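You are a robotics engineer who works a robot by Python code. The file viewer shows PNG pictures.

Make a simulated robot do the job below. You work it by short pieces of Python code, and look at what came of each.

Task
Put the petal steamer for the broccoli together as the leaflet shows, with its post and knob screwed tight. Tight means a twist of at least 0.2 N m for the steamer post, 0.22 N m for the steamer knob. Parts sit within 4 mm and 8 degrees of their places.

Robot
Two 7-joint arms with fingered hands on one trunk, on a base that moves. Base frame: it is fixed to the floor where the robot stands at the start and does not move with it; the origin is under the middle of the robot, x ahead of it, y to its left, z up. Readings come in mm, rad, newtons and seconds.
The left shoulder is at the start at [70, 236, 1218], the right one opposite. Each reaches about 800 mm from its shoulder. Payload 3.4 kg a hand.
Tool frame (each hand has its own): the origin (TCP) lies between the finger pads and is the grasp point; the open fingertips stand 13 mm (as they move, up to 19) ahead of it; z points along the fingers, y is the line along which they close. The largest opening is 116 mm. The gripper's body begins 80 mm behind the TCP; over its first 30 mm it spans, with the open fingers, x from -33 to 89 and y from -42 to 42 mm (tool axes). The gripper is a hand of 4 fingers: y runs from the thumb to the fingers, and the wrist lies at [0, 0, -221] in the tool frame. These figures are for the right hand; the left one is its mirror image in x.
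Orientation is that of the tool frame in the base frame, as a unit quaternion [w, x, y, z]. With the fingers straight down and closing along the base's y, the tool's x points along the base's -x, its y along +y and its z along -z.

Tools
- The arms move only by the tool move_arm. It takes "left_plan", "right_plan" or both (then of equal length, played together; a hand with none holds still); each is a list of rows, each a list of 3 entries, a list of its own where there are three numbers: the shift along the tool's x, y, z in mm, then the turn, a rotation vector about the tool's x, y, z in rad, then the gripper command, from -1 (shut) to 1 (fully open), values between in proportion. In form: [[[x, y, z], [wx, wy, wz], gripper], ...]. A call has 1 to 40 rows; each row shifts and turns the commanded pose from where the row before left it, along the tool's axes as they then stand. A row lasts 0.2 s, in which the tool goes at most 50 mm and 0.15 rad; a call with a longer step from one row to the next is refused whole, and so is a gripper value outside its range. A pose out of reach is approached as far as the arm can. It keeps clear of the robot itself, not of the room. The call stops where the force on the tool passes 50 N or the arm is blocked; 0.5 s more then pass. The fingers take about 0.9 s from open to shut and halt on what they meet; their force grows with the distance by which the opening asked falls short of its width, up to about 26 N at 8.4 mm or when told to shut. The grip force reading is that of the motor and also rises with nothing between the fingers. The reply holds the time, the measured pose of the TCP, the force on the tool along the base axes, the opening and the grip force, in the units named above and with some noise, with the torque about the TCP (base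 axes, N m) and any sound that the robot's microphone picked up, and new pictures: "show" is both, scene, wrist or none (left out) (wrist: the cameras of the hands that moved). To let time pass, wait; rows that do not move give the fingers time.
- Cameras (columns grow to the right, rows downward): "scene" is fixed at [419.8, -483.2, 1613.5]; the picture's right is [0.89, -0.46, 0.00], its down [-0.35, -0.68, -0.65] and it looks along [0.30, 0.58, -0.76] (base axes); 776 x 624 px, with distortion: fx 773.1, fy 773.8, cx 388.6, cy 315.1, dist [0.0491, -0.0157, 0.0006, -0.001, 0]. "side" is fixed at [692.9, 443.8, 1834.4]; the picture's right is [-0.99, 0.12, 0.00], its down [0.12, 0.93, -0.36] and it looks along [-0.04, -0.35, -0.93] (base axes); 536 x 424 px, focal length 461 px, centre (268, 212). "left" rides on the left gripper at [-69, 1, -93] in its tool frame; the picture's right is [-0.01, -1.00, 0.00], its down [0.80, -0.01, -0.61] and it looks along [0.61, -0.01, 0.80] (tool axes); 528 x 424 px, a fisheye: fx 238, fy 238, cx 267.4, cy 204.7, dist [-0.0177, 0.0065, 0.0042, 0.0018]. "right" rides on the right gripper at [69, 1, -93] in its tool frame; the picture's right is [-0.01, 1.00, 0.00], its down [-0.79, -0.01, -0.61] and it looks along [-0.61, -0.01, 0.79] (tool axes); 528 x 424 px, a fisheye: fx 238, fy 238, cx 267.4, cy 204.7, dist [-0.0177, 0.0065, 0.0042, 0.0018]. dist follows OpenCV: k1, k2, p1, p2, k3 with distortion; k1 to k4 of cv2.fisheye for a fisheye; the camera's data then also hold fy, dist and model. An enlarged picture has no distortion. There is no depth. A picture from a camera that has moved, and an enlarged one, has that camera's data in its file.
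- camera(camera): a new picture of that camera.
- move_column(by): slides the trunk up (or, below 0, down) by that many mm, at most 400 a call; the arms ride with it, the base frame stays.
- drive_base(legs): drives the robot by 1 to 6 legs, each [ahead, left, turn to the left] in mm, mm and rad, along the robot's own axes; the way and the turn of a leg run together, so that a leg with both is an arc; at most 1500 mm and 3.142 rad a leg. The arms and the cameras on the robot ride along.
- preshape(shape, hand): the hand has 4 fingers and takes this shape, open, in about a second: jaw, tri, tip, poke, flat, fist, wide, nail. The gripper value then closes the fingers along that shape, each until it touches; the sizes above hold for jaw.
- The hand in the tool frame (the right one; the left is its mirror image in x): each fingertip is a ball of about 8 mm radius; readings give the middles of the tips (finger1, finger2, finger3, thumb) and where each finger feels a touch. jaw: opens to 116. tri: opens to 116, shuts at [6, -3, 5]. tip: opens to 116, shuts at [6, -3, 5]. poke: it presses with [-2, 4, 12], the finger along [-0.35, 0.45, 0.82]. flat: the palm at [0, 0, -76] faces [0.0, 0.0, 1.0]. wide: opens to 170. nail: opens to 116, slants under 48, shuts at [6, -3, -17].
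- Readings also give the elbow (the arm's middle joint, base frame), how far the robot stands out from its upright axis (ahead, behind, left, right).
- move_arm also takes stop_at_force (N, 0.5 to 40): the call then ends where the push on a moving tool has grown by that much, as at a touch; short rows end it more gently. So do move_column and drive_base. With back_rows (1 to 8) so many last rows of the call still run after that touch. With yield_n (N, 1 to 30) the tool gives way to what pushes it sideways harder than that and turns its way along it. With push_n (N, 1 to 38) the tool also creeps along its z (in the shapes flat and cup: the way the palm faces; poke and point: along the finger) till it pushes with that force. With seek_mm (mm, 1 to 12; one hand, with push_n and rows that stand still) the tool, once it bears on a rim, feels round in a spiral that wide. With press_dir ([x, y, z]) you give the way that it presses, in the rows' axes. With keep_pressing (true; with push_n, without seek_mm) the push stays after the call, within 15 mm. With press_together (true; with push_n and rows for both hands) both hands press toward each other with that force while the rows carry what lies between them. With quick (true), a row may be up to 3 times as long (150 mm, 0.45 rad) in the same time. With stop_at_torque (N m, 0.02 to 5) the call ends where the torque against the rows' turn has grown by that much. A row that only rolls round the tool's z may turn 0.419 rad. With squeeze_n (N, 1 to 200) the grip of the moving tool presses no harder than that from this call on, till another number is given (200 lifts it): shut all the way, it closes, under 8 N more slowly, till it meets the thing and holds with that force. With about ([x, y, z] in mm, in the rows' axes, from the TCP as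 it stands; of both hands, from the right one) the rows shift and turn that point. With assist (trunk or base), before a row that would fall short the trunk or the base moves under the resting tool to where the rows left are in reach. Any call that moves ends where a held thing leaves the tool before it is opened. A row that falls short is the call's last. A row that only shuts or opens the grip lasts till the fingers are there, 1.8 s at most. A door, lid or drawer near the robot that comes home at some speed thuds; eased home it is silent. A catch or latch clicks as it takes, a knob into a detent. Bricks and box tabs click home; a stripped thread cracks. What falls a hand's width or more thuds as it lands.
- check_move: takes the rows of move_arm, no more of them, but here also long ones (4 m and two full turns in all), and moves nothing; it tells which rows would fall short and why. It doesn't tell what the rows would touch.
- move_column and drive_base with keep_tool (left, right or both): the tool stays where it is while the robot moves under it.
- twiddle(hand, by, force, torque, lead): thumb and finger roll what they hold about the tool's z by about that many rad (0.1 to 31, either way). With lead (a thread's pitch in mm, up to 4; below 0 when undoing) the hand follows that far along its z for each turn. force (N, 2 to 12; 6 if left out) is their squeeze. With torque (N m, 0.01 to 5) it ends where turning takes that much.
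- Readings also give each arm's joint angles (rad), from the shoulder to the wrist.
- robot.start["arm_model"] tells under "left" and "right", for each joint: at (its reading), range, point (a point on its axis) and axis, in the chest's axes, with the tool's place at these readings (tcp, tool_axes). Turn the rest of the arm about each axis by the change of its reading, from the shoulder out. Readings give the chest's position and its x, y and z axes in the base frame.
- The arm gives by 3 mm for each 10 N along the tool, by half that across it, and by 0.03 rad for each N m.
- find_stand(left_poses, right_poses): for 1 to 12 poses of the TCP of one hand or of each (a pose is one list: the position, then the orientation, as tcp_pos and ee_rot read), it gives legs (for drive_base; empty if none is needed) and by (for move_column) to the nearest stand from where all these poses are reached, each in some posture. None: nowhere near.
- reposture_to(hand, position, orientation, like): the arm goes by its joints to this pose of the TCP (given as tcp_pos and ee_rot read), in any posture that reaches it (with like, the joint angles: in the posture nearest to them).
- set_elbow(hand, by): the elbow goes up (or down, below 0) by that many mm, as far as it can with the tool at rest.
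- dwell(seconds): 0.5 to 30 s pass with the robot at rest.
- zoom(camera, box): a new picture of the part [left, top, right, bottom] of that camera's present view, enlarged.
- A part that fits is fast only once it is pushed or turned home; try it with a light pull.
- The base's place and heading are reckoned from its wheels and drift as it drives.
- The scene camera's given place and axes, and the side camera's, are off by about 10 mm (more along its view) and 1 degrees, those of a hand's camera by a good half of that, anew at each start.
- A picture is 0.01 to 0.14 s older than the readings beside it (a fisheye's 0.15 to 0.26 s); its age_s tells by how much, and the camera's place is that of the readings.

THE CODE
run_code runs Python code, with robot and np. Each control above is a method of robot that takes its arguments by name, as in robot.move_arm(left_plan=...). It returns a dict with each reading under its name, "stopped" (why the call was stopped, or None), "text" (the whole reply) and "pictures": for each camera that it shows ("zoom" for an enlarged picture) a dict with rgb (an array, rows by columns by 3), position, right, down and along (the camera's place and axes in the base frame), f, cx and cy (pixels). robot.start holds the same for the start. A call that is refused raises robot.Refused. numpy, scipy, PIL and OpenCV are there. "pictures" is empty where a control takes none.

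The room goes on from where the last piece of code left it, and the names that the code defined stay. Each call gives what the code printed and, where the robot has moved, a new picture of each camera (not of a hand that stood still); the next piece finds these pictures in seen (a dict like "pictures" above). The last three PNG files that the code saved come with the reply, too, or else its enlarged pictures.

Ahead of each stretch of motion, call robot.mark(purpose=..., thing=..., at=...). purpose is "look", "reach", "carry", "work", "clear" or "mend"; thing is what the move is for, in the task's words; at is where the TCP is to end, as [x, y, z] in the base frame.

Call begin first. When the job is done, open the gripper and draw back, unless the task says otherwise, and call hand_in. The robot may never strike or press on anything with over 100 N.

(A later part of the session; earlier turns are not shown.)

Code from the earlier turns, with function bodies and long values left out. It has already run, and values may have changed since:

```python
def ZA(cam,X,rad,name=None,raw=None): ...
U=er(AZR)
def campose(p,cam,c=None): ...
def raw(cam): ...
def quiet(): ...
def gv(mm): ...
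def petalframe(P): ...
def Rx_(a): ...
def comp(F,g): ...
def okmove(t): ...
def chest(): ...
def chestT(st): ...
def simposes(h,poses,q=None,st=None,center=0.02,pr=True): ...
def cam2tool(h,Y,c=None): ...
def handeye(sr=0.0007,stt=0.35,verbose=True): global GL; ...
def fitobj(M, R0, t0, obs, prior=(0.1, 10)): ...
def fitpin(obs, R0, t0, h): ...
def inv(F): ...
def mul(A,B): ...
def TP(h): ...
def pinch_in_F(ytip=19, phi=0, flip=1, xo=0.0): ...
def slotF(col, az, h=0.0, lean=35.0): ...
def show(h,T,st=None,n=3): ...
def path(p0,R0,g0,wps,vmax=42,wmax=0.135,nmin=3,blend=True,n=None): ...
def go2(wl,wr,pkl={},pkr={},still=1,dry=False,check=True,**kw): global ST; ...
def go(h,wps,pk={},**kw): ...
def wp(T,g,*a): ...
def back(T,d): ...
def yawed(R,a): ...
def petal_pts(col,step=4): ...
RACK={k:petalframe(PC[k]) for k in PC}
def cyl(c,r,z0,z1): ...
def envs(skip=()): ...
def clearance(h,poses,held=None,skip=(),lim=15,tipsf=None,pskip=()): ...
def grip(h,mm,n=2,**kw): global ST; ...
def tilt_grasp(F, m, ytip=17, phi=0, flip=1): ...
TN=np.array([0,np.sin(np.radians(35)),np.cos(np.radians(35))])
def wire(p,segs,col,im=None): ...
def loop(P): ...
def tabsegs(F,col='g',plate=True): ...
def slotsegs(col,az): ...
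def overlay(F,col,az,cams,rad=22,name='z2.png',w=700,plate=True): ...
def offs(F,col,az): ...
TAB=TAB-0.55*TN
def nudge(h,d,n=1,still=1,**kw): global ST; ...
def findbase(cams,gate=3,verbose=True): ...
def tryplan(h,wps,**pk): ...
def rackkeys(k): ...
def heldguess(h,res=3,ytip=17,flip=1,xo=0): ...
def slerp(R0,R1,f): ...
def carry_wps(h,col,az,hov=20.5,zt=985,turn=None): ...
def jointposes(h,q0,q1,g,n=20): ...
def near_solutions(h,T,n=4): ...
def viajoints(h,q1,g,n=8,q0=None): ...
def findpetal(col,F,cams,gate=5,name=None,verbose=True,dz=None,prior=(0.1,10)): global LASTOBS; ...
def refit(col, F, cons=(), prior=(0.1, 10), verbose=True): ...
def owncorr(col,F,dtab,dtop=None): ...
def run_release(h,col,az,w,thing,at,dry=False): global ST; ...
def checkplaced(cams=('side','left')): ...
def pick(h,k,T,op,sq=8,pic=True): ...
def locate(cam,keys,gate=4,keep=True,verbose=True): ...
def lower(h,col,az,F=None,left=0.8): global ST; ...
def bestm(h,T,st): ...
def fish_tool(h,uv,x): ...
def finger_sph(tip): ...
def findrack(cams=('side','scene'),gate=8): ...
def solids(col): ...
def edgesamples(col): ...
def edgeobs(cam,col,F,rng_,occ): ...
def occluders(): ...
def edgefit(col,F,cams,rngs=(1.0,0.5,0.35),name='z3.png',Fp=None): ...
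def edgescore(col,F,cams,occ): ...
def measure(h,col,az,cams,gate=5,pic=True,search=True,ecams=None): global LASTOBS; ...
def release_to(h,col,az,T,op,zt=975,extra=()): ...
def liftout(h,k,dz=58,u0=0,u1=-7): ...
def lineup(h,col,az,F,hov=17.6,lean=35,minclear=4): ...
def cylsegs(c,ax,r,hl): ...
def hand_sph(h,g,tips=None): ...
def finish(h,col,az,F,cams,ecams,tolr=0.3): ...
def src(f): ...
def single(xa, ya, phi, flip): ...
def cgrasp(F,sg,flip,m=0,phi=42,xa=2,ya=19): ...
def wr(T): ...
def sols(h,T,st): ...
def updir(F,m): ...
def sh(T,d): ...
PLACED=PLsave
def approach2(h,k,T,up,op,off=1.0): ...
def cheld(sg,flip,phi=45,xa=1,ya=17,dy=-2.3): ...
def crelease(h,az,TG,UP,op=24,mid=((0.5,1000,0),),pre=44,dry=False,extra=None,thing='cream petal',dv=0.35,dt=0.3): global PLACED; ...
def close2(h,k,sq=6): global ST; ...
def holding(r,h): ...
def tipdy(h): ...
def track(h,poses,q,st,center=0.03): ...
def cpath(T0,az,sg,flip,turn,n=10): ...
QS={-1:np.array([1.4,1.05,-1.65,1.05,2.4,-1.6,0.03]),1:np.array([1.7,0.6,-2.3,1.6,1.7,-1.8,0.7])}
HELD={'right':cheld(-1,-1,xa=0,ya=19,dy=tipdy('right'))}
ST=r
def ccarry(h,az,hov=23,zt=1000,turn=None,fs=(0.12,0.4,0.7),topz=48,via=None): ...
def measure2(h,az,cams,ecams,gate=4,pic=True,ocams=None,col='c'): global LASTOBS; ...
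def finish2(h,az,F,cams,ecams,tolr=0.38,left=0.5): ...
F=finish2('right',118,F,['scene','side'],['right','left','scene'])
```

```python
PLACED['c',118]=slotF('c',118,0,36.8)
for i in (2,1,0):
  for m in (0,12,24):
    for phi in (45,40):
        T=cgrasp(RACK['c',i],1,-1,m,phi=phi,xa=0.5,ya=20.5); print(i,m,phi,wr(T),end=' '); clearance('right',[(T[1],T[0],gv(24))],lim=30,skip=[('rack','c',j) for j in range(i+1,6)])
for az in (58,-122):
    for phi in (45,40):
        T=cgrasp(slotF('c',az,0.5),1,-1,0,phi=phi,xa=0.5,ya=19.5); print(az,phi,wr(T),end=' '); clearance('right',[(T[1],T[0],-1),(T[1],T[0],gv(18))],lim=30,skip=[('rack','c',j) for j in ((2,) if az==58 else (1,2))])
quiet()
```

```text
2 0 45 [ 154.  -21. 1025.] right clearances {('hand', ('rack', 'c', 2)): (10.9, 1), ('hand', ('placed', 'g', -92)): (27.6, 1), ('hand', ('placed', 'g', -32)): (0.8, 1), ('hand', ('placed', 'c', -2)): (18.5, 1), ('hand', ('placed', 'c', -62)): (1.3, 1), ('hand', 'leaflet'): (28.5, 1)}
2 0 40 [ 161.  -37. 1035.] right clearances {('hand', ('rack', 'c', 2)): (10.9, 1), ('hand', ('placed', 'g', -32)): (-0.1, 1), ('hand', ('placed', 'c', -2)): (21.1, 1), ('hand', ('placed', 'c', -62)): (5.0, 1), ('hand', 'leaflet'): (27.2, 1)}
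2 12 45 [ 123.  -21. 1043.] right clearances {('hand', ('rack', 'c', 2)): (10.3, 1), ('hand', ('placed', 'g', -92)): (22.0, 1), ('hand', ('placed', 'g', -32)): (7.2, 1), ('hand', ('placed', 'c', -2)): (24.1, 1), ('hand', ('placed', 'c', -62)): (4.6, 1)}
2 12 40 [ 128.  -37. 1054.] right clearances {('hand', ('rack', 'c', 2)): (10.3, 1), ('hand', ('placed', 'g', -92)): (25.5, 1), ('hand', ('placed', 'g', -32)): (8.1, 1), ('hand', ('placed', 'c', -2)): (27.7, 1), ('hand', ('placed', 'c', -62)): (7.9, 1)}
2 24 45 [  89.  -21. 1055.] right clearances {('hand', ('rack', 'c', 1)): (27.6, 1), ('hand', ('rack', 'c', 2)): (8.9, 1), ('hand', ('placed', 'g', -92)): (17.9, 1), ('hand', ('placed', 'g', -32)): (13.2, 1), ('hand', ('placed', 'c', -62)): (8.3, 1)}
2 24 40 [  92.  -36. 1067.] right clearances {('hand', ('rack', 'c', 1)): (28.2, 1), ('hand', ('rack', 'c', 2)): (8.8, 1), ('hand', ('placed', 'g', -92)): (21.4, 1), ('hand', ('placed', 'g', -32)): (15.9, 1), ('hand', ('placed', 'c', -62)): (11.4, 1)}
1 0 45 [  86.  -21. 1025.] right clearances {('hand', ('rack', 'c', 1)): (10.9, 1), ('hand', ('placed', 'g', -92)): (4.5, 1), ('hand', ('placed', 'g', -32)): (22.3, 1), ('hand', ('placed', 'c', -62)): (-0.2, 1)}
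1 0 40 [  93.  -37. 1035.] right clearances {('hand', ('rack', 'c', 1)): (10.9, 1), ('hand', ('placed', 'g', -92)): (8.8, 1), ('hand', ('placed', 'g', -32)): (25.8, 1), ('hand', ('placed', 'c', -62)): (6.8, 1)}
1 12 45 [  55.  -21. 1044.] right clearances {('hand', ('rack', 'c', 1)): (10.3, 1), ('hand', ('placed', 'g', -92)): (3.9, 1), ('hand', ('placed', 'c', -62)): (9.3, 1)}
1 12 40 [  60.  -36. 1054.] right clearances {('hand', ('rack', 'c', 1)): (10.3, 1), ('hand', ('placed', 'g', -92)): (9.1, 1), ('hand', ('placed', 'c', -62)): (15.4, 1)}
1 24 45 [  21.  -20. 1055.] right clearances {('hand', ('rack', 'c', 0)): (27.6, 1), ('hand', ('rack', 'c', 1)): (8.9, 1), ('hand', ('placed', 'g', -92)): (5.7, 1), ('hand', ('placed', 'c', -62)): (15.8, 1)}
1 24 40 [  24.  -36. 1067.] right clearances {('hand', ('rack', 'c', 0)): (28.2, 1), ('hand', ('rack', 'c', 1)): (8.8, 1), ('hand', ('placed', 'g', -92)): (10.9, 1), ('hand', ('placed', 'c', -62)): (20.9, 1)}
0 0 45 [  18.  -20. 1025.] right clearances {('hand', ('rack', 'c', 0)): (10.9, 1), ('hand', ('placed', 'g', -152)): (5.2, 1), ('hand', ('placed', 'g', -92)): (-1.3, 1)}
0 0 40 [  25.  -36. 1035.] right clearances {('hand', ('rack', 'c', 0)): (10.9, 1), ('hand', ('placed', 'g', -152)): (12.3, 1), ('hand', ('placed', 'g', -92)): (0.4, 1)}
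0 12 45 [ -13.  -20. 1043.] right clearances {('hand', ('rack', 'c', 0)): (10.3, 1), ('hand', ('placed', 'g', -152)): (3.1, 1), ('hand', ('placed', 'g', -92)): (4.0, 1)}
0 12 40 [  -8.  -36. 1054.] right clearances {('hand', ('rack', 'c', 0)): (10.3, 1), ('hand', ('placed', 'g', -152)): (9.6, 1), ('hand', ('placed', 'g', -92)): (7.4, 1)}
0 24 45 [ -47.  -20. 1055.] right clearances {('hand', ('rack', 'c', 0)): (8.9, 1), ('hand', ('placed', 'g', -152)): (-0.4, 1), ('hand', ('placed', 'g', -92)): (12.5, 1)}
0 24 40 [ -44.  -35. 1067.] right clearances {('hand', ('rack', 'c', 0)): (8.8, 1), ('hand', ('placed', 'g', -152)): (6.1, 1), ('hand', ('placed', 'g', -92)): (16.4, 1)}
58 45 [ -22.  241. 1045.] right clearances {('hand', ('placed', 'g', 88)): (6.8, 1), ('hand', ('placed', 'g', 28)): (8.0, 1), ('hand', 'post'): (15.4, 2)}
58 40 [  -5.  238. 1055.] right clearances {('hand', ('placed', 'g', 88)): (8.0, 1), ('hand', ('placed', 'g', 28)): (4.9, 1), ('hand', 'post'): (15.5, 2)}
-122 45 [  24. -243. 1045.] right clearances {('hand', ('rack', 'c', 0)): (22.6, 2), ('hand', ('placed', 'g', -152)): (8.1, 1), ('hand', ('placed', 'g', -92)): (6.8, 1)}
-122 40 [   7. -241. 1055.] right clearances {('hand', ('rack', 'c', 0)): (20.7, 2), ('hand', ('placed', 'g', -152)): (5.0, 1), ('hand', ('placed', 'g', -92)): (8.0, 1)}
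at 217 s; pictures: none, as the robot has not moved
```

```python
TG=cgrasp(RACK['c',2],1,-1,26,phi=41,xa=1,ya=21); UP=updir(RACK['c',2],28); print(wr(TG))
w=crelease('right',118,TG,UP,mid=((0.25,985,0),(0.7,985,0)),dv=0.0,dt=0.3,dry=True)
clearance('right',[(TG[1]+UP*d,TG[0],gv(24)) for d in (42,30,20,15,10,5,0)],lim=25)
simposes('right',[(TG[1]+UP*d,TG[0]) for d in (42,20,0)],q=QS[1])
quiet()
```

```text
[  85.  -33. 1066.]
1 [ 1.5  -0.16 -2.22  1.15  2.   -1.88 -0.59] 0.0 wrist d 515 elbow [ -66.    9. 1221.]
2 [ 1.51 -0.17 -2.2   1.16  2.01 -1.9  -0.58] 0.0 wrist d 515 elbow [ -66.   12. 1224.]
3 [ 1.52 -0.17 -2.18  1.17  2.02 -1.92 -0.57] 0.0 wrist d 514 elbow [ -65.   12. 1229.]
4 [ 1.58 -0.1  -2.18  1.25  2.03 -1.9  -0.45] 0.0 wrist d 501 elbow [ -60.   -6. 1245.]
5 [ 1.65 -0.02 -2.19  1.34  2.03 -1.87 -0.34] 0.0 wrist d 488 elbow [ -57.  -26. 1263.]
6 [ 1.71  0.05 -2.2   1.42  2.02 -1.84 -0.23] 0.0 wrist d 476 elbow [ -56.  -46. 1279.]
7 [ 1.76  0.11 -2.21  1.47  2.01 -1.82 -0.13] 0.0 wrist d 466 elbow [ -57.  -63. 1292.]
8 [ 1.79  0.16 -2.24  1.52  1.98 -1.78 -0.04] 0.0 wrist d 459 elbow [ -59.  -78. 1301.]
9 [ 1.82  0.21 -2.27  1.55  1.95 -1.75  0.06] 0.0 wrist d 453 elbow [ -62.  -93. 1308.]
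10 [ 1.85  0.26 -2.3   1.58  1.92 -1.72  0.15] 0.0 wrist d 447 elbow [ -65. -106. 1314.]
11 [ 1.87  0.31 -2.33  1.61  1.88 -1.69  0.24] 0.0 wrist d 443 elbow [ -69. -119. 1319.]
12 [ 1.9   0.35 -2.36  1.63  1.84 -1.66  0.34] 0.0 wrist d 439 elbow [ -74. -131. 1324.]
13 [ 1.92  0.39 -2.38  1.64  1.8  -1.64  0.43] 0.0 wrist d 437 elbow [ -78. -142. 1327.]
14 [ 1.92  0.43 -2.41  1.64  1.75 -1.61  0.53] 0.0 wrist d 436 elbow [ -81. -152. 1327.]
15 [ 1.92  0.46 -2.44  1.64  1.7  -1.58  0.62] 0.0 wrist d 437 elbow [ -84. -161. 1325.]
16 [ 1.92  0.49 -2.46  1.63  1.65 -1.55  0.72] 0.0 wrist d 439 elbow [ -87. -169. 1322.]
17 [ 1.91  0.52 -2.48  1.61  1.6  -1.52  0.82] 0.0 wrist d 442 elbow [ -90. -176. 1318.]
18 [ 1.89  0.53 -2.49  1.59  1.56 -1.51  0.88] 0.0 wrist d 445 elbow [ -91. -180. 1313.]
19 [ 1.86  0.53 -2.48  1.57  1.54 -1.5   0.89] 0.0 wrist d 448 elbow [ -89. -180. 1306.]
24 every row is in reach
right clearances {('hand', ('placed', 'g', 148)): (14.3, 1), ('hand', ('placed', 'g', 88)): (13.1, 1), ('hand', ('placed', 'c', 118)): (5.8, 1)}
right clearances {('hand', ('rack', 'c', 2)): (7.1, 5), ('hand', ('placed', 'c', -62)): (11.8, 7), ('hand', ('placed', 'g', -32)): (16.8, 7), ('hand', ('placed', 'g', -92)): (19.9, 7)}
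1 [ 1.76  0.62 -2.32  1.57  1.42 -1.6   0.88] 0.0 wrist d 449 elbow [ -95. -197. 1283.]
2 [ 1.71  0.6  -2.32  1.55  1.4  -1.57  0.9 ] 0.0 wrist d 453 elbow [ -92. -194. 1271.]
3 [ 1.65  0.59 -2.32  1.52  1.38 -1.55  0.91] 0.0 wrist d 458 elbow [ -90. -191. 1259.]
at 217 s; pictures: scene, side
```

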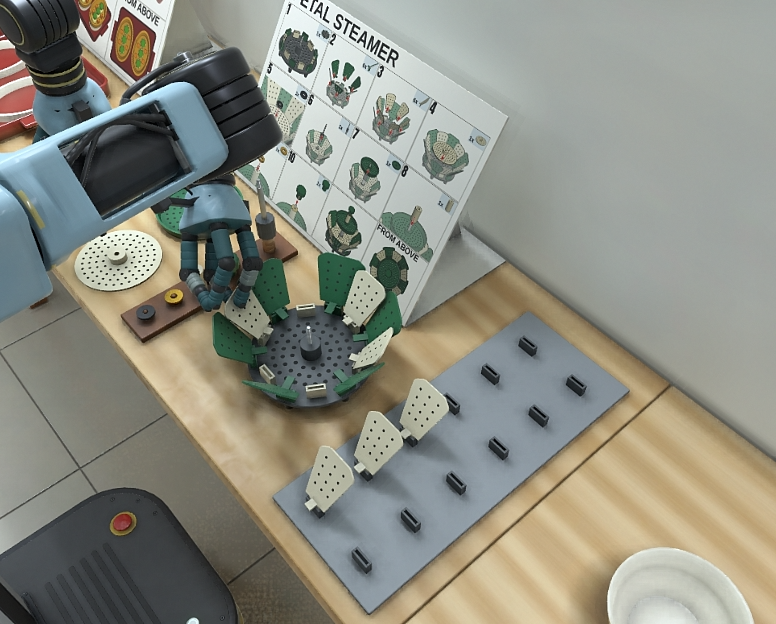

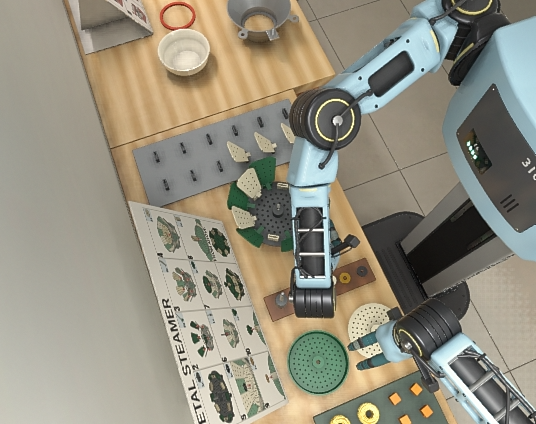

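```python
r=crelease('right',118,TG,UP,mid=((0.25,985,0),(0.7,985,0)),dv=0.0,dt=0.3)
if r:
    checkplaced(('side','scene'))
    findrack()
quiet()
```

```text
24 every row is in reach
right clearances {('hand', ('placed', 'g', 148)): (14.3, 1), ('hand', ('placed', 'g', 88)): (13.1, 1), ('hand', ('placed', 'c', 118)): (5.8, 1)}
t 223.1 stop None pos [709.7, -84.5, 948.3] F [-0.2, 0.0, -0.1] T [-0.02, 0.03, -0.01] open 24.1 grip 0.1 q [1.716, 0.66, -2.232, 1.587, 1.367, -1.669, 0.878]
base moved [ 0.    0.02 -0.02] [('side', 43), ('scene', 45)] med 0.037 now [  0.96  -1.1  841.71]
g 148 [('side', 9), ('scene', 10)] tab end: radial -0.24 tang 0.31 height -0.36 | lean 1.88 roll 0.01 yaw -0.05
g -152 [('side', 12)] tab end: radial -0.35 tang -0.42 height -0.09 | lean 1.84 roll -0.07 yaw -0.11
g -92 [('side', 11)] tab end: radial -0.65 tang 0.41 height 0.52 | lean 1.72 roll -0.02 yaw -0.02
g 88 [('side', 12), ('scene', 3)] tab end: radial -0.25 tang -0.36 height -0.40 | lean 1.99 roll -0.12 yaw 0.02
g 28 [('side', 12)] tab end: radial -0.23 tang -0.11 height 0.01 | lean 1.88 roll -0.49 yaw -0.01
g -32 [('side', 9), ('scene', 6)] tab end: radial -0.26 tang 0.11 height -0.30 | lean 1.71 roll -0.22 yaw -0.19
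c -2 [('side', 12), ('scene', 6)] tab end: radial -0.28 tang 0.26 height -0.37 | lean 1.71 roll -0.13 yaw 0.06
c -62 [('side', 10), ('scene', 12)] tab end: radial -0.39 tang -0.19 height -0.25 | lean 1.86 roll 0.36 yaw -0.04
c 118 [('side', 12), ('scene', 10)] tab end: radial -0.33 tang -0.34 height -0.31 | lean 1.99 roll -0.03 yaw 0.05
rack from start: du -19.1 dv 2.0 yaw -0.37 [(('c', 0), 'side', 12), (('c', 1), 'side', 12), (('c', 0), 'scene', 12), (('c', 1), 'scene', 12), (('c', 2), 'scene', 12)] med 0.036
at 223 s; pictures: scene, right, side
```

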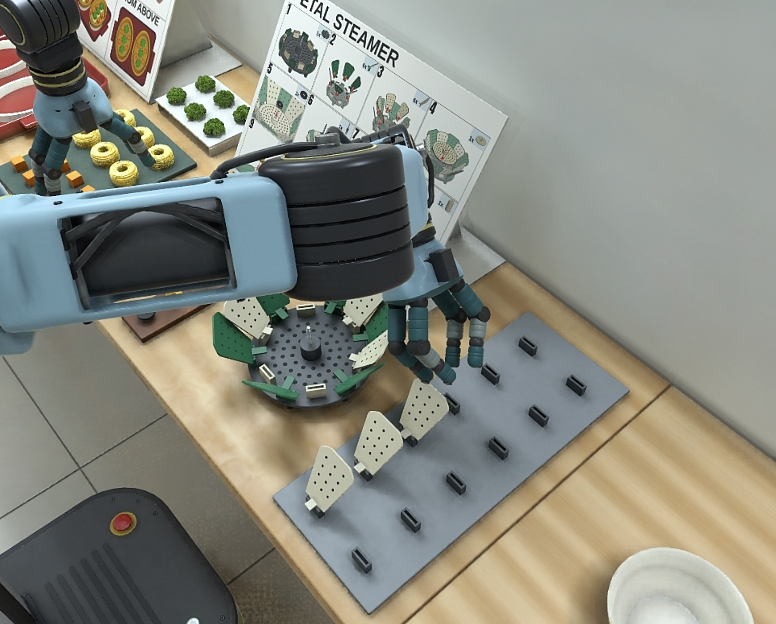

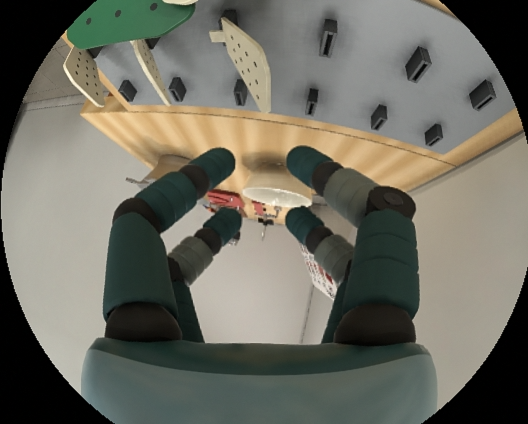

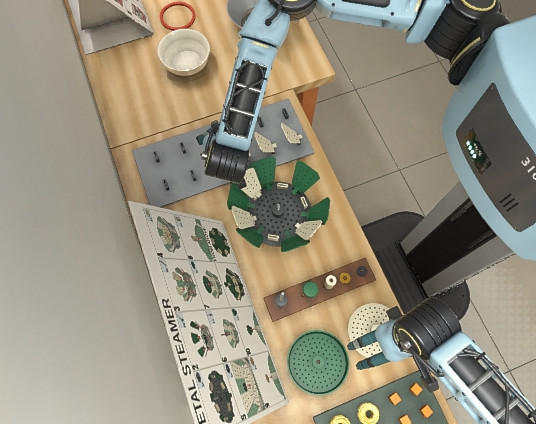

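```python
TG=cgrasp(RACK['c',2],1,-1,26,phi=41,xa=1,ya=21)
e=approach2('right',('c',2),TG,UP,24,off=0.3)
R_,p_=TP('right'); FR=RACK['c',2]
for t in ST['right_fingertips']: print((FR[0].T@(R_@np.array(t)+p_-FR[1])).round(1))
raw('scene'); ZA('scene',FR[1]+FR[0]@[10,25,0],70,'z1.png')
```

```text
no fix need at least one array to concatenate
right clearances {('hand', ('rack', 'c', 2)): (7.1, 3), ('hand', ('placed', 'c', -62)): (12.0, 4)}
t 224.5 stop None pos [699.3, -86.6, 904.4] F [-0.2, -0.6, 0.4] T [0.04, 0.02, -0.02] open 24.1 grip 0.0 q [1.607, 0.658, -2.208, 1.564, 1.304, -1.635, 0.916]
no fix need at least one array to concatenate
[-0.5 28.  17.7]
[-28.6  51.2   5.8]
[-28.7  32.7 -29.7]
[ -0.6   9.9 -18.3]
at 225 s; pictures: scene, right, side, z1.png
```

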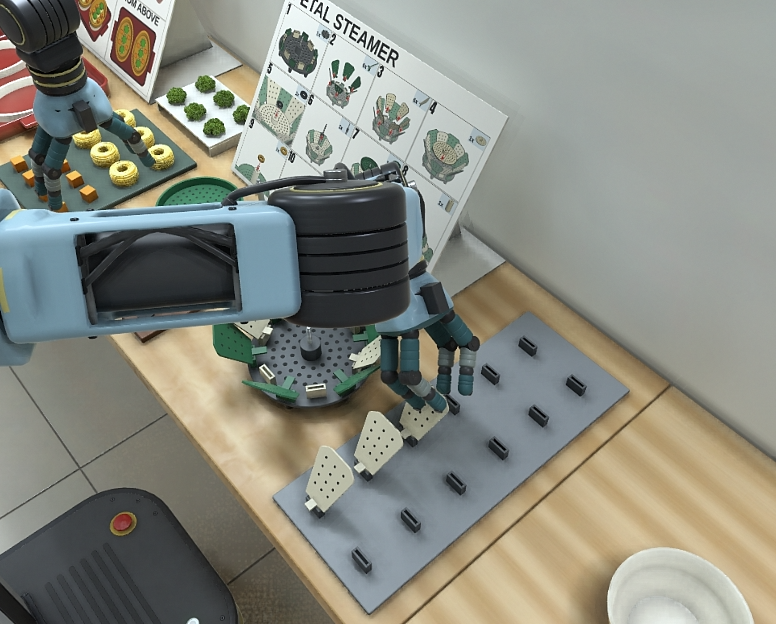

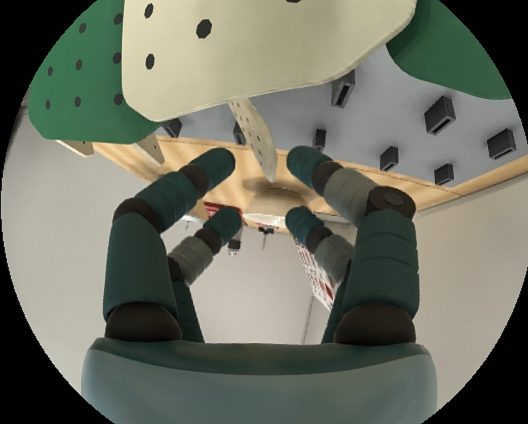

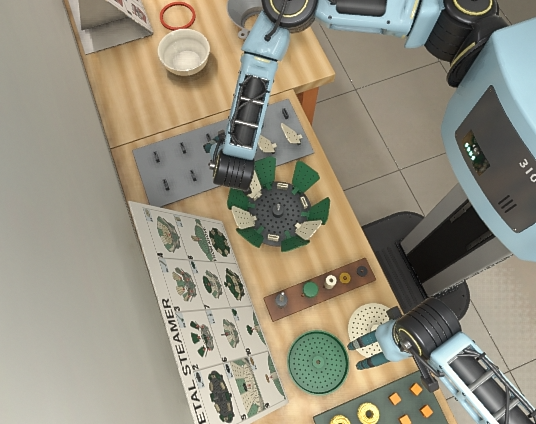

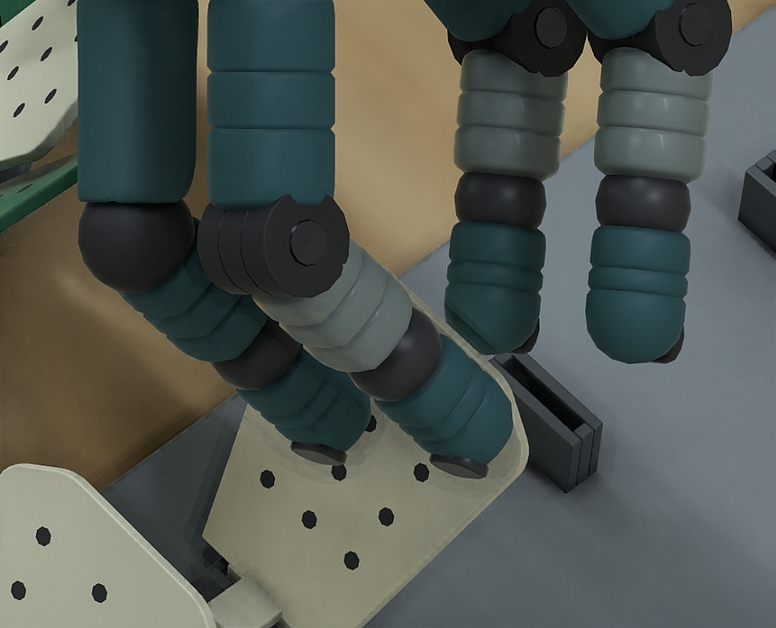

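```python
r=close2('right',('c',2))
if holding(r,'right'):
    r=liftout('right',('c',2),dz=50,u0=0,u1=-5); print(holding(r,'right'))
    HELD={'right':cheld(1,-1,phi=41,xa=0,ya=19,dy=tipdy('right'))}
    raw('side'); raw('scene'); F=findpetal('c',mul(TP('right'),HELD['right']),['side','scene'],gate=5)
    w,TI=ccarry('right',58,hov=25,zt=1004,fs=(0.15,0.4,0.7),via=-U*15)
    ok,t,PS=tryplan('right',w); print(ok,t); clearance('right',PS,held=('c',HELD['right']),lim=30); simposes('right',PS)
    print([wr((R,p)).tolist() for p,R,g in PS])
quiet()
```

```text
pinch at [-0.5 18.9 -0.3] shift 1.89
t 226.0 stop None pos [702.6, -86.9, 903.2] F [-0.7, 0.8, 0.6] T [0.03, 0.05, 0.07] open 0.2 grip 5.6 q [1.602, 0.653, -2.206, 1.552, 1.304, -1.634, 0.909]
[[19.7, 9.1, 5.0], [-19.6, 7.3, 3.7], [-18.9, -5.8, 4.1], [17.6, -6.5, 4.8]] [[17.0, 3.6, 2.6], None, None, [20.3, -1.8, 7.6]] [-0.04, 0.03, 0.05]
t 228.1 stop None pos [694.8, -88.6, 953.5] F [0.5, 0.5, 0.0] T [0.02, 0.0, 0.03] open 0.2 grip 6.3 q [1.709, 0.735, -2.171, 1.684, 1.326, -1.735, 0.902]
[[19.1, 7.7, 4.4], [-19.6, 7.3, 3.7], [-18.9, -5.8, 4.1], [18.8, -6.9, 5.1]] [[17.7, 1.5, 4.8], None, None, [19.3, -1.3, 5.4]]
True
petal [('scene', 8)] err med 0.002 max 0.004 moved [-1.58 -2.6  -0.73] [2.96 1.   0.35]
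True every row is in reach
right clearances {('petal', ('rack', 'c', 1)): (29.7, 1), ('petal', ('placed', 'g', -92)): (2.3, 3), ('petal', ('placed', 'c', -62)): (4.3, 3), ('petal', ('placed', 'g', 88)): (14.1, 13), ('petal', ('placed', 'g', 28)): (14.1, 13), ('petal', 'slots'): (7.6, 13), ('hand', ('placed', 'g', 88)): (19.6, 13), ('hand', ('placed', 'g', 28)): (22.9, 13), ('hand', 'post'): (29.1, 13)}
1 [ 1.72  0.7  -2.16  1.71  1.34 -1.77  0.88] 0.0 wrist d 423 elbow [-105. -216. 1271.]
2 [ 1.75  0.66 -2.14  1.76  1.36 -1.8   0.84] 0.0 wrist d 413 elbow [ -99. -206. 1279.]
3 [ 1.77  0.59 -2.12  1.79  1.38 -1.84  0.79] 0.0 wrist d 407 elbow [ -90. -189. 1285.]
4 [ 1.77  0.51 -2.1   1.8   1.4  -1.86  0.73] 0.0 wrist d 404 elbow [ -81. -169. 1289.]
5 [ 1.77  0.41 -2.09  1.78  1.41 -1.87  0.67] 0.0 wrist d 408 elbow [ -71. -143. 1290.]
6 [ 1.76  0.31 -2.09  1.75  1.41 -1.88  0.6 ] 0.0 wrist d 415 elbow [ -64. -117. 1290.]
7 [ 1.75  0.21 -2.08  1.7   1.4  -1.88  0.52] 0.0 wrist d 425 elbow [ -59.  -89. 1288.]
8 [ 1.73  0.1  -2.09  1.63  1.37 -1.87  0.43] 0.0 wrist d 438 elbow [ -57.  -60. 1283.]
9 [ 1.71  0.   -2.11  1.57  1.34 -1.85  0.33] 0.0 wrist d 450 elbow [ -57.  -33. 1277.]
10 [ 1.68 -0.05 -2.13  1.52  1.32 -1.83  0.3 ] 0.0 wrist d 459 elbow [ -58.  -20. 1268.]
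11 [ 1.65 -0.07 -2.15  1.48  1.3  -1.81  0.31] 0.0 wrist d 465 elbow [ -58.  -15. 1258.]
12 [ 1.62 -0.08 -2.17  1.46  1.29 -1.8   0.31] 0.0 wrist d 469 elbow [ -59.  -12. 1249.]
13 [ 1.6  -0.08 -2.17  1.44  1.28 -1.79  0.31] 0.0 wrist d 471 elbow [ -59.  -11. 1245.]
[[71.0, -13.0, 1128.0], [61.0, 14.0, 1142.0], [49.0, 47.0, 1151.0], [38.0, 79.0, 1157.0], [28.0, 112.0, 1156.0], [19.0, 143.0, 1153.0], [10.0, 173.0, 1148.0], [3.0, 202.0, 1139.0], [-5.0, 227.0, 1128.0], [-8.0, 238.0, 1114.0], [-8.0, 239.0, 1097.0], [-8.0, 238.0, 1084.0], [-8.0, 238.0, 1077.0]]
at 228 s; pictures: scene, right, side
```

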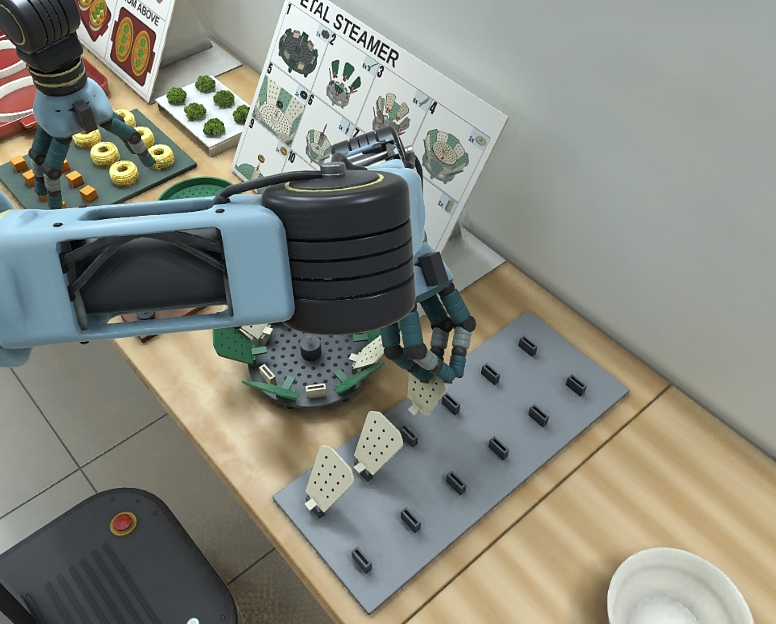

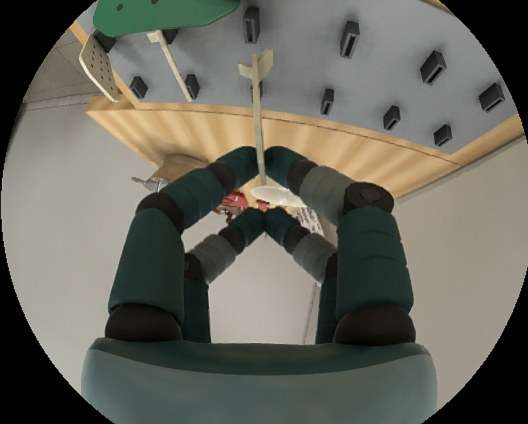

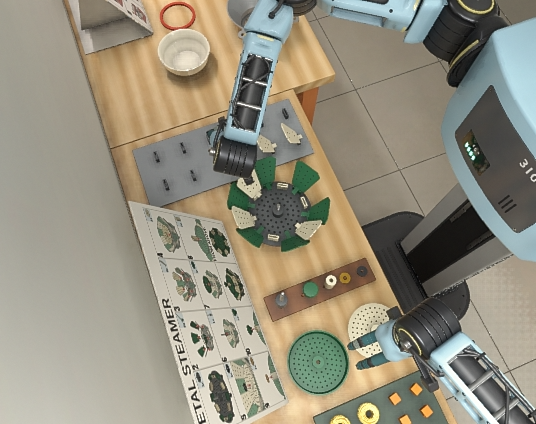

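```python
def refine_held(h,cams=('side','scene')):
    Fp=mul(TP(h),HELD[h]); F=findpetal('c',Fp,list(cams),gate=5)
    if F is None: return
    if len(LASTOBS)==1:
        p0=LASTOBS[0][0]; d=F[1]-campose(p0,p0['cam'])[1]; d/=np.linalg.norm(d); c=np.array([0,19,1.4]); n=Fp[0][:,2]
        s=((Fp[1]+Fp[0]@c)-(F[1]+F[0]@c))@n/(d@n); F=(F[0],F[1]+d*np.clip(s,-5,5)); print('depth',round(s,2),round(d@n,2))
    HELD[h]=mul(inv(TP(h)),F); G=inv(HELD[h]); print('pinch in the petal',(G[0]@[19 if abs((G[0]@[19,0,4]+G[1])[0])<12 else -19,0,4]+G[1]).round(1))
refine_held('right')
w,TI=ccarry('right',58,hov=25,zt=1020,fs=(0.1,0.35,0.7),via=-U*15)
ok,t,PS=tryplan('right',w); print(ok,t); c=clearance('right',PS,held=('c',HELD['right']),lim=30)
if ok and min(v[0] for v in c.values())>6:
    robot.mark(purpose="carry", thing="cream petal", at=[float(x) for x in TI[1]])
    r=go('right',w,still=4,squeeze_n=14)
    print(holding(r,'right'),r['right_fingertips'],r.get('right_touch'))
    try: F=measure2('right',58,['scene','side'],['right','scene'],gate=4)
    except Exception as e: print(e)
```

```text
petal [('scene', 8)] err med 0.003 max 0.004 moved [-1.57 -2.6  -0.72] [2.96 1.   0.35]
depth -0.46 0.56
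pinch in the petal [ 1.9 21.3  0.9]
True every row is in reach
right clearances {('petal', ('rack', 'c', 1)): (28.1, 1), ('petal', ('placed', 'g', -92)): (13.2, 3), ('petal', ('placed', 'c', -62)): (19.0, 3), ('petal', ('placed', 'g', 88)): (14.1, 13), ('petal', ('placed', 'g', 28)): (14.1, 13), ('petal', 'slots'): (7.6, 13), ('hand', ('placed', 'g', 88)): (20.7, 13), ('hand', ('placed', 'g', 28)): (25.4, 13)}
t 232.1 stop None pos [651.6, 169.2, 945.9] F [-0.5, 0.5, 0.9] T [-0.02, 0.01, 0.01] open 0.2 grip 14.1 q [1.62, -0.066, -2.175, 1.503, 1.271, -1.77, 0.391]
True [[18.7, 6.8, 3.6], [-19.1, 5.8, 4.3], [-18.9, -5.8, 4.1], [18.8, -5.9, 4.3]] [[18.6, 1.8, 3.2], None, None, [18.3, -1.2, 3.2]]
base moved [-0.01 -0.02  0.  ] [('side', 38), ('scene', 45)] med 0.036 now [  0.95  -1.12 841.71]
by hand camera: tab end: radial -0.27 tang -0.06 height 27.20 | lean -0.21 roll 0.05 yaw 0.27
petal [('scene', 11)] err med 0.002 max 0.006 moved [2.62 0.22 0.24] [-1.12 -1.27  0.17]
depth shift 0.14 (cos 0.98)
edges 137 med 0.11, 13 over 0.25 holes med 0.012
tab end: radial 1.36 tang 2.60 height 26.43 | lean -1.35 roll -0.18 yaw -0.48
at 232 s; pictures: scene, right, side, z2.png
```

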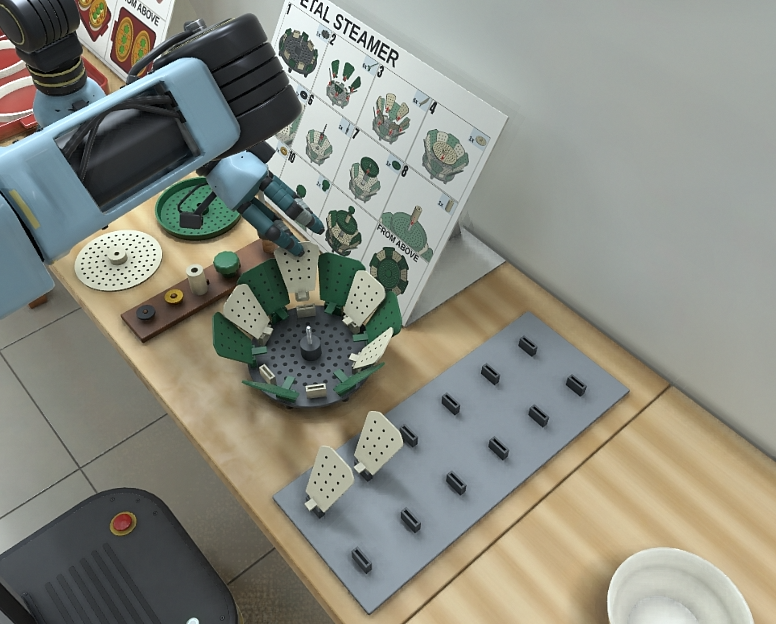

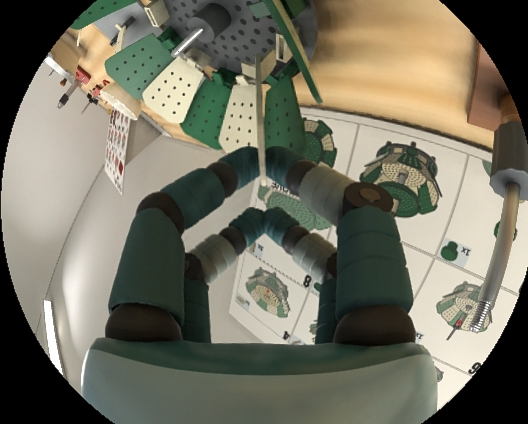

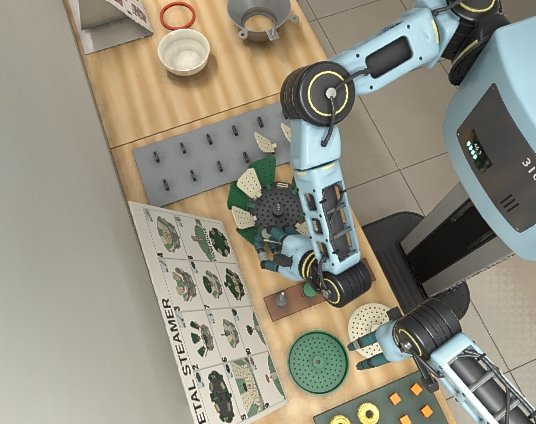

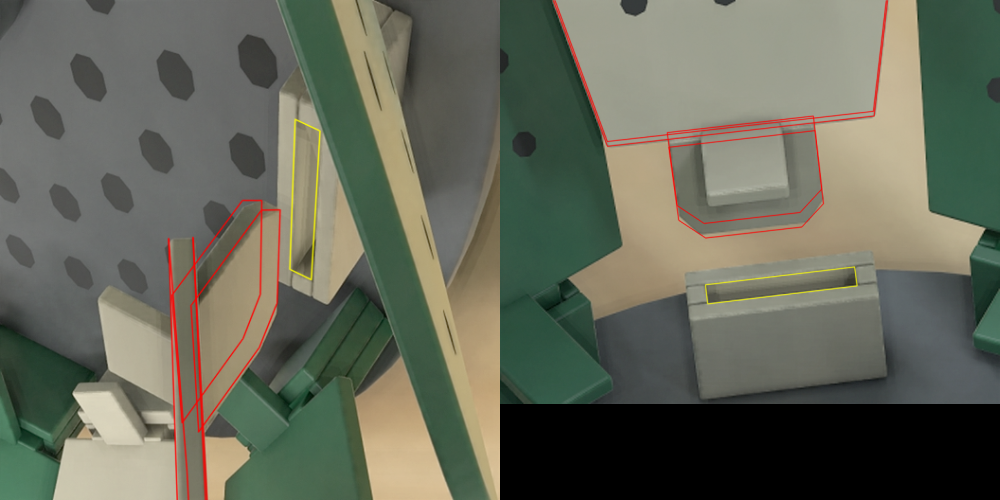

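```python
r=lineup('right','c',58,F,hov=17.6,minclear=3)
F=measure2('right',58,['scene','side'],['right','scene'],gate=2.5)
```

```text
right clearances {('hand', ('placed', 'g', 88)): (9.1, 2), ('hand', ('placed', 'g', 28)): (7.5, 2)}
t 233.4 stop None pos [657.2, 169.1, 935.6] F [0.4, -0.2, -0.4] T [-0.01, -0.01, 0.01] open 0.2 grip 14.2 q [1.593, -0.08, -2.192, 1.461, 1.258, -1.759, 0.363]
base moved [ 0.    0.01 -0.  ] [('side', 41), ('scene', 47)] med 0.038 now [  0.95  -1.11 841.71]
by hand camera: tab end: radial -0.06 tang -0.93 height 16.93 | lean -0.15 roll -0.01 yaw 0.04
petal [('scene', 11)] err med 0.001 max 0.005 moved [-0.01  0.3  -0.61] [-0.26 -0.64 -0.06]
depth shift 0.71 (cos 0.98)
edges 116 med 0.13, 18 over 0.25 holes med 0.009
tab end: radial 0.14 tang -0.89 height 17.01 | lean -0.34 roll 0.15 yaw 0.26
at 233 s; pictures: scene, right, side, z2.png
```

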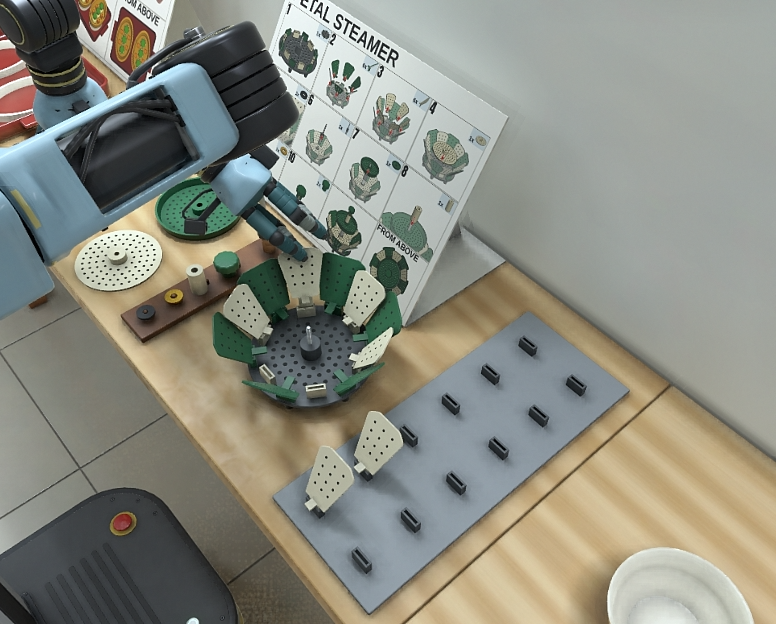

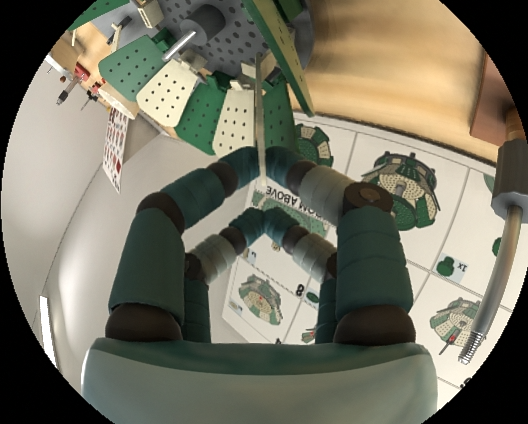

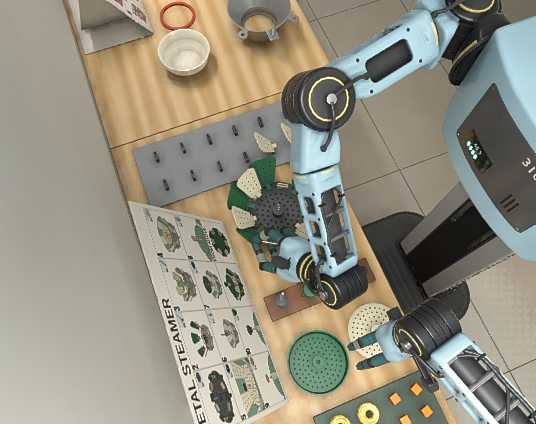

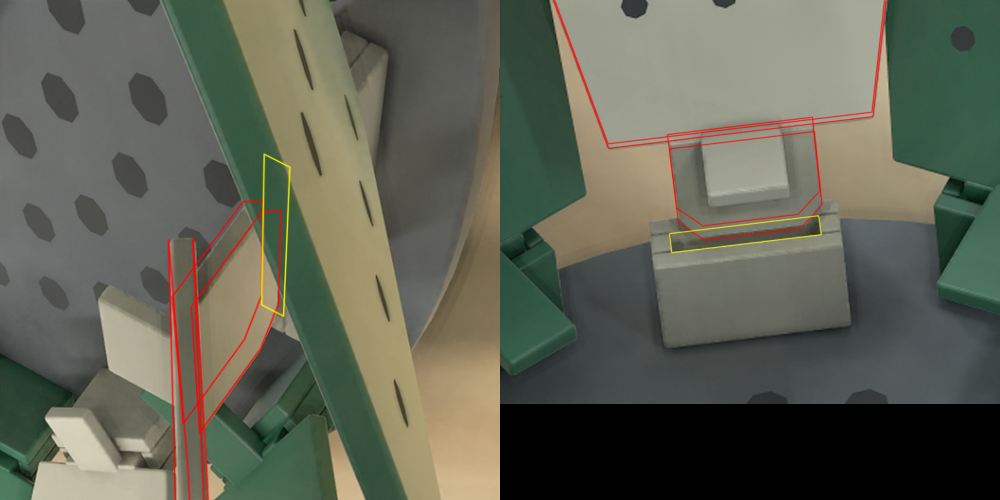

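```python
F=finish2('right',58,F,['scene','side'],['right','scene'],left=0.8)
```

```text
tab end: radial 0.14 tang -0.89 height 17.01 | lean -0.34 roll 0.15 yaw 0.26
t 236.5 stop None pos [654.1, 167.7, 918.3] F [0.4, -0.1, 1.5] T [-0.03, 0.02, 0.01] open 0.2 grip 14.1 q [1.555, -0.106, -2.227, 1.417, 1.251, -1.726, 0.374]
mean force [-0.02, 0.35, 0.56]
base moved [-0.  0. -0.] [('side', 44), ('scene', 46)] med 0.036 now [  0.95  -1.1  841.71]
Traceback (most recent call last):
  File "code141", line 11, in finish2
    return measure2(h,az,cams,ecams,gate=3)
  File "code139", line 5, in measure2
    locate(h,['b'],4,keep=False,verbose=False)
    ~~~~~~^^^^^^^^^^^^^^^^^^^^^^^^^^^^^^^^^^^^
  File "code77", line 6, in locate
    return _locate(cam,keys,gate,keep,verbose)
  File "code30", line 62, in locate
    X=np.vstack(Xs); D=np.vstack(Ds); R0,t0=campose(rw,cam)
ValueError: need at least one array to concatenate
at 236 s; pictures: scene, right, side, 1784_zoom.png, 1785_zoom.png, 1788_zoom.png
```

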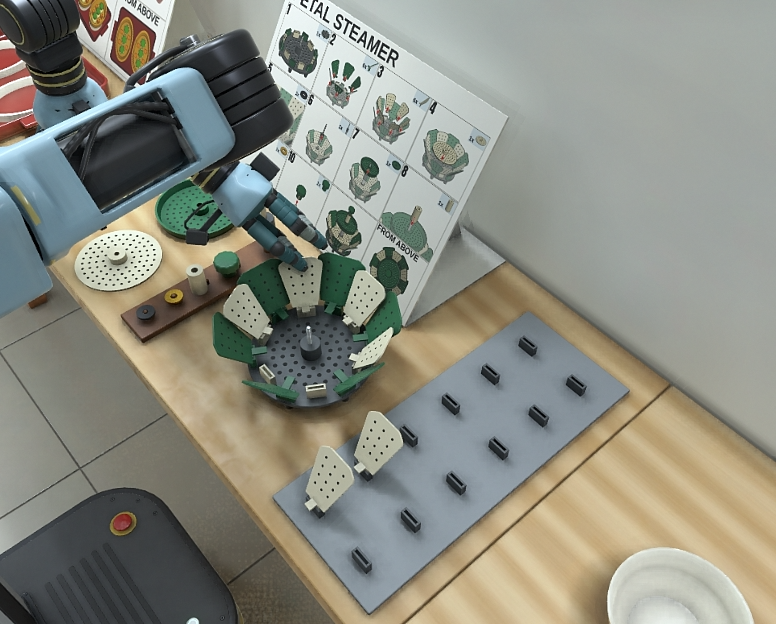

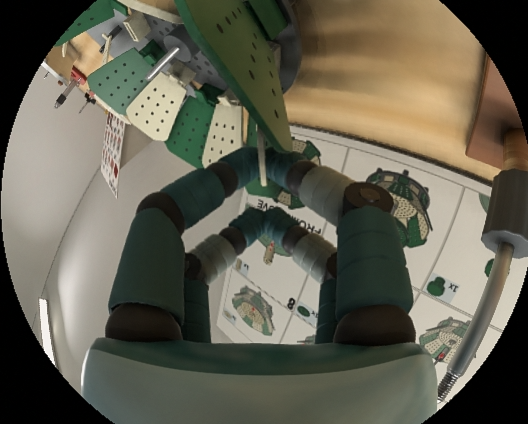

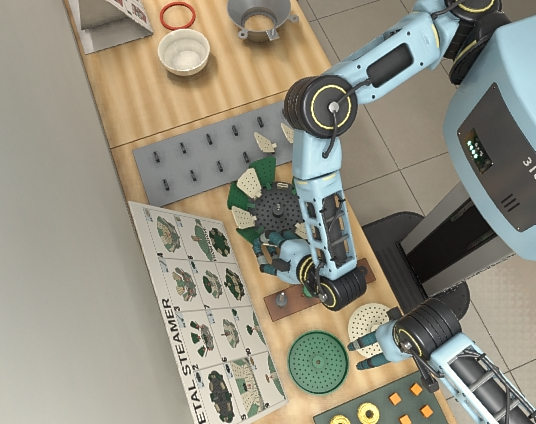

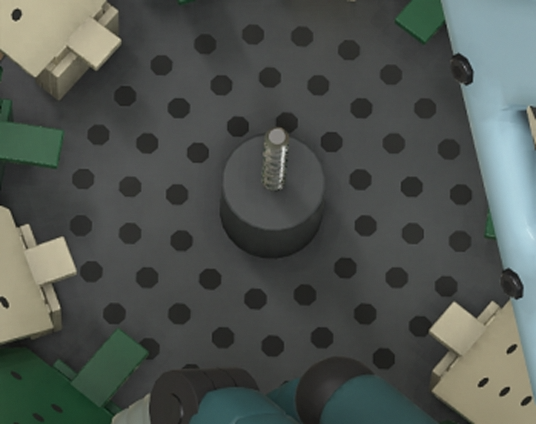

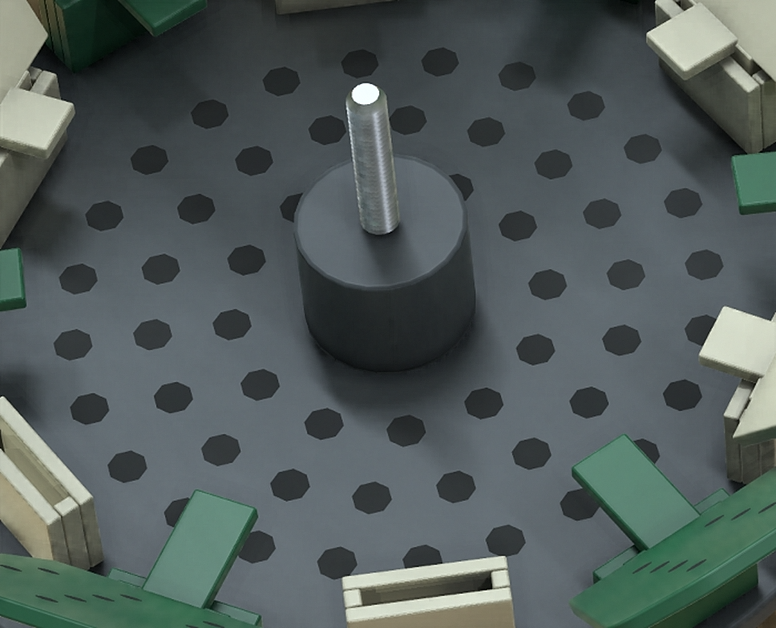

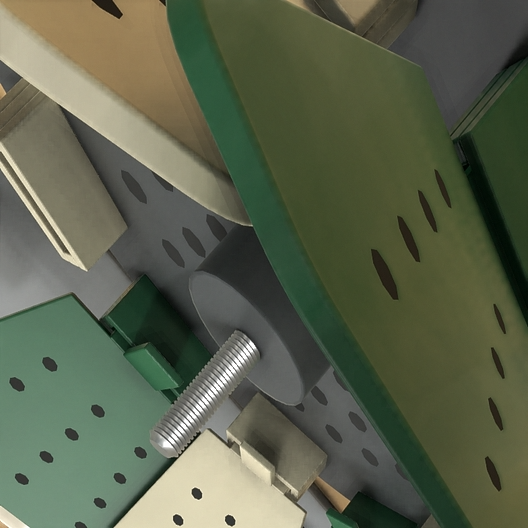

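```python
F=findpetal('c',slotF('c',58,0.5),['scene'],gate=3,prior=(0.03,1.5)); offs(F,'c',58)
overlay(F,'c',58,['scene'],w=500,name='z2.png')
TG=cgrasp(RACK['c',1],1,-1,22,phi=41,xa=1.5,ya=20.5); UP=updir(RACK['c',1],26); print(wr(TG))
w=crelease('right',58,TG,UP,mid=((0.25,985,0),(0.7,985,0)),dv=0.0,dt=0.3,dry=True)
clearance('right',[(TG[1]+UP*d,TG[0],gv(24)) for d in (42,30,20,15,10,5,0)],lim=25)
```

```text
petal [('scene', 11)] err med 0.007 max 0.010 moved [ 0.22 -0.8   0.39] [ 0.23 -0.31 -0.08]
tab end: radial -0.33 tang 0.09 height -0.30 | lean 0.23 roll -0.24 yaw -0.21
[  29.  -32. 1063.]
1 [ 1.56 -0.11 -2.22  1.4   1.25 -1.73  0.36] 0.0 wrist d 478 elbow [ -60.   -2. 1241.]
2 [ 1.57 -0.12 -2.2   1.4   1.26 -1.75  0.35] 0.0 wrist d 479 elbow [ -61.    1. 1244.]
3 [ 1.59 -0.11 -2.18  1.42  1.27 -1.77  0.34] 0.0 wrist d 476 elbow [ -60.   -1. 1250.]
4 [ 1.63 -0.03 -2.15  1.5   1.31 -1.81  0.43] 0.0 wrist d 462 elbow [ -56.  -23. 1263.]
5 [ 1.68  0.08 -2.13  1.6   1.36 -1.84  0.53] 0.0 wrist d 443 elbow [ -55.  -53. 1276.]
6 [ 1.71  0.19 -2.14  1.68  1.39 -1.85  0.63] 0.0 wrist d 429 elbow [ -56.  -82. 1283.]
7 [ 1.72  0.29 -2.15  1.74  1.4  -1.85  0.72] 0.0 wrist d 417 elbow [ -61. -111. 1287.]
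8 [ 1.74  0.4  -2.17  1.79  1.42 -1.83  0.8 ] 0.0 wrist d 406 elbow [ -69. -140. 1291.]
9 [ 1.76  0.51 -2.2   1.83  1.42 -1.82  0.86] 0.0 wrist d 398 elbow [ -81. -168. 1293.]
10 [ 1.77  0.62 -2.23  1.85  1.41 -1.79  0.91] 0.0 wrist d 394 elbow [ -94. -195. 1291.]
11 [ 1.76  0.72 -2.25  1.85  1.39 -1.75  0.95] 0.0 wrist d 394 elbow [-109. -218. 1287.]
12 [ 1.76  0.78 -2.27  1.84  1.37 -1.72  0.97] 0.0 wrist d 396 elbow [-120. -232. 1282.]
13 [ 1.73  0.77 -2.27  1.82  1.36 -1.71  0.97] 0.0 wrist d 399 elbow [-118. -230. 1278.]
18 every row is in reach
right clearances {('hand', ('placed', 'g', 88)): (13.6, 1), ('hand', ('placed', 'c', 58)): (5.2, 1)}
right clearances {('hand', ('rack', 'c', 1)): (7.0, 5), ('hand', ('placed', 'g', -92)): (8.7, 7), ('hand', ('placed', 'c', -62)): (17.9, 7)}
at 236 s; pictures: scene, side, z2.png
```

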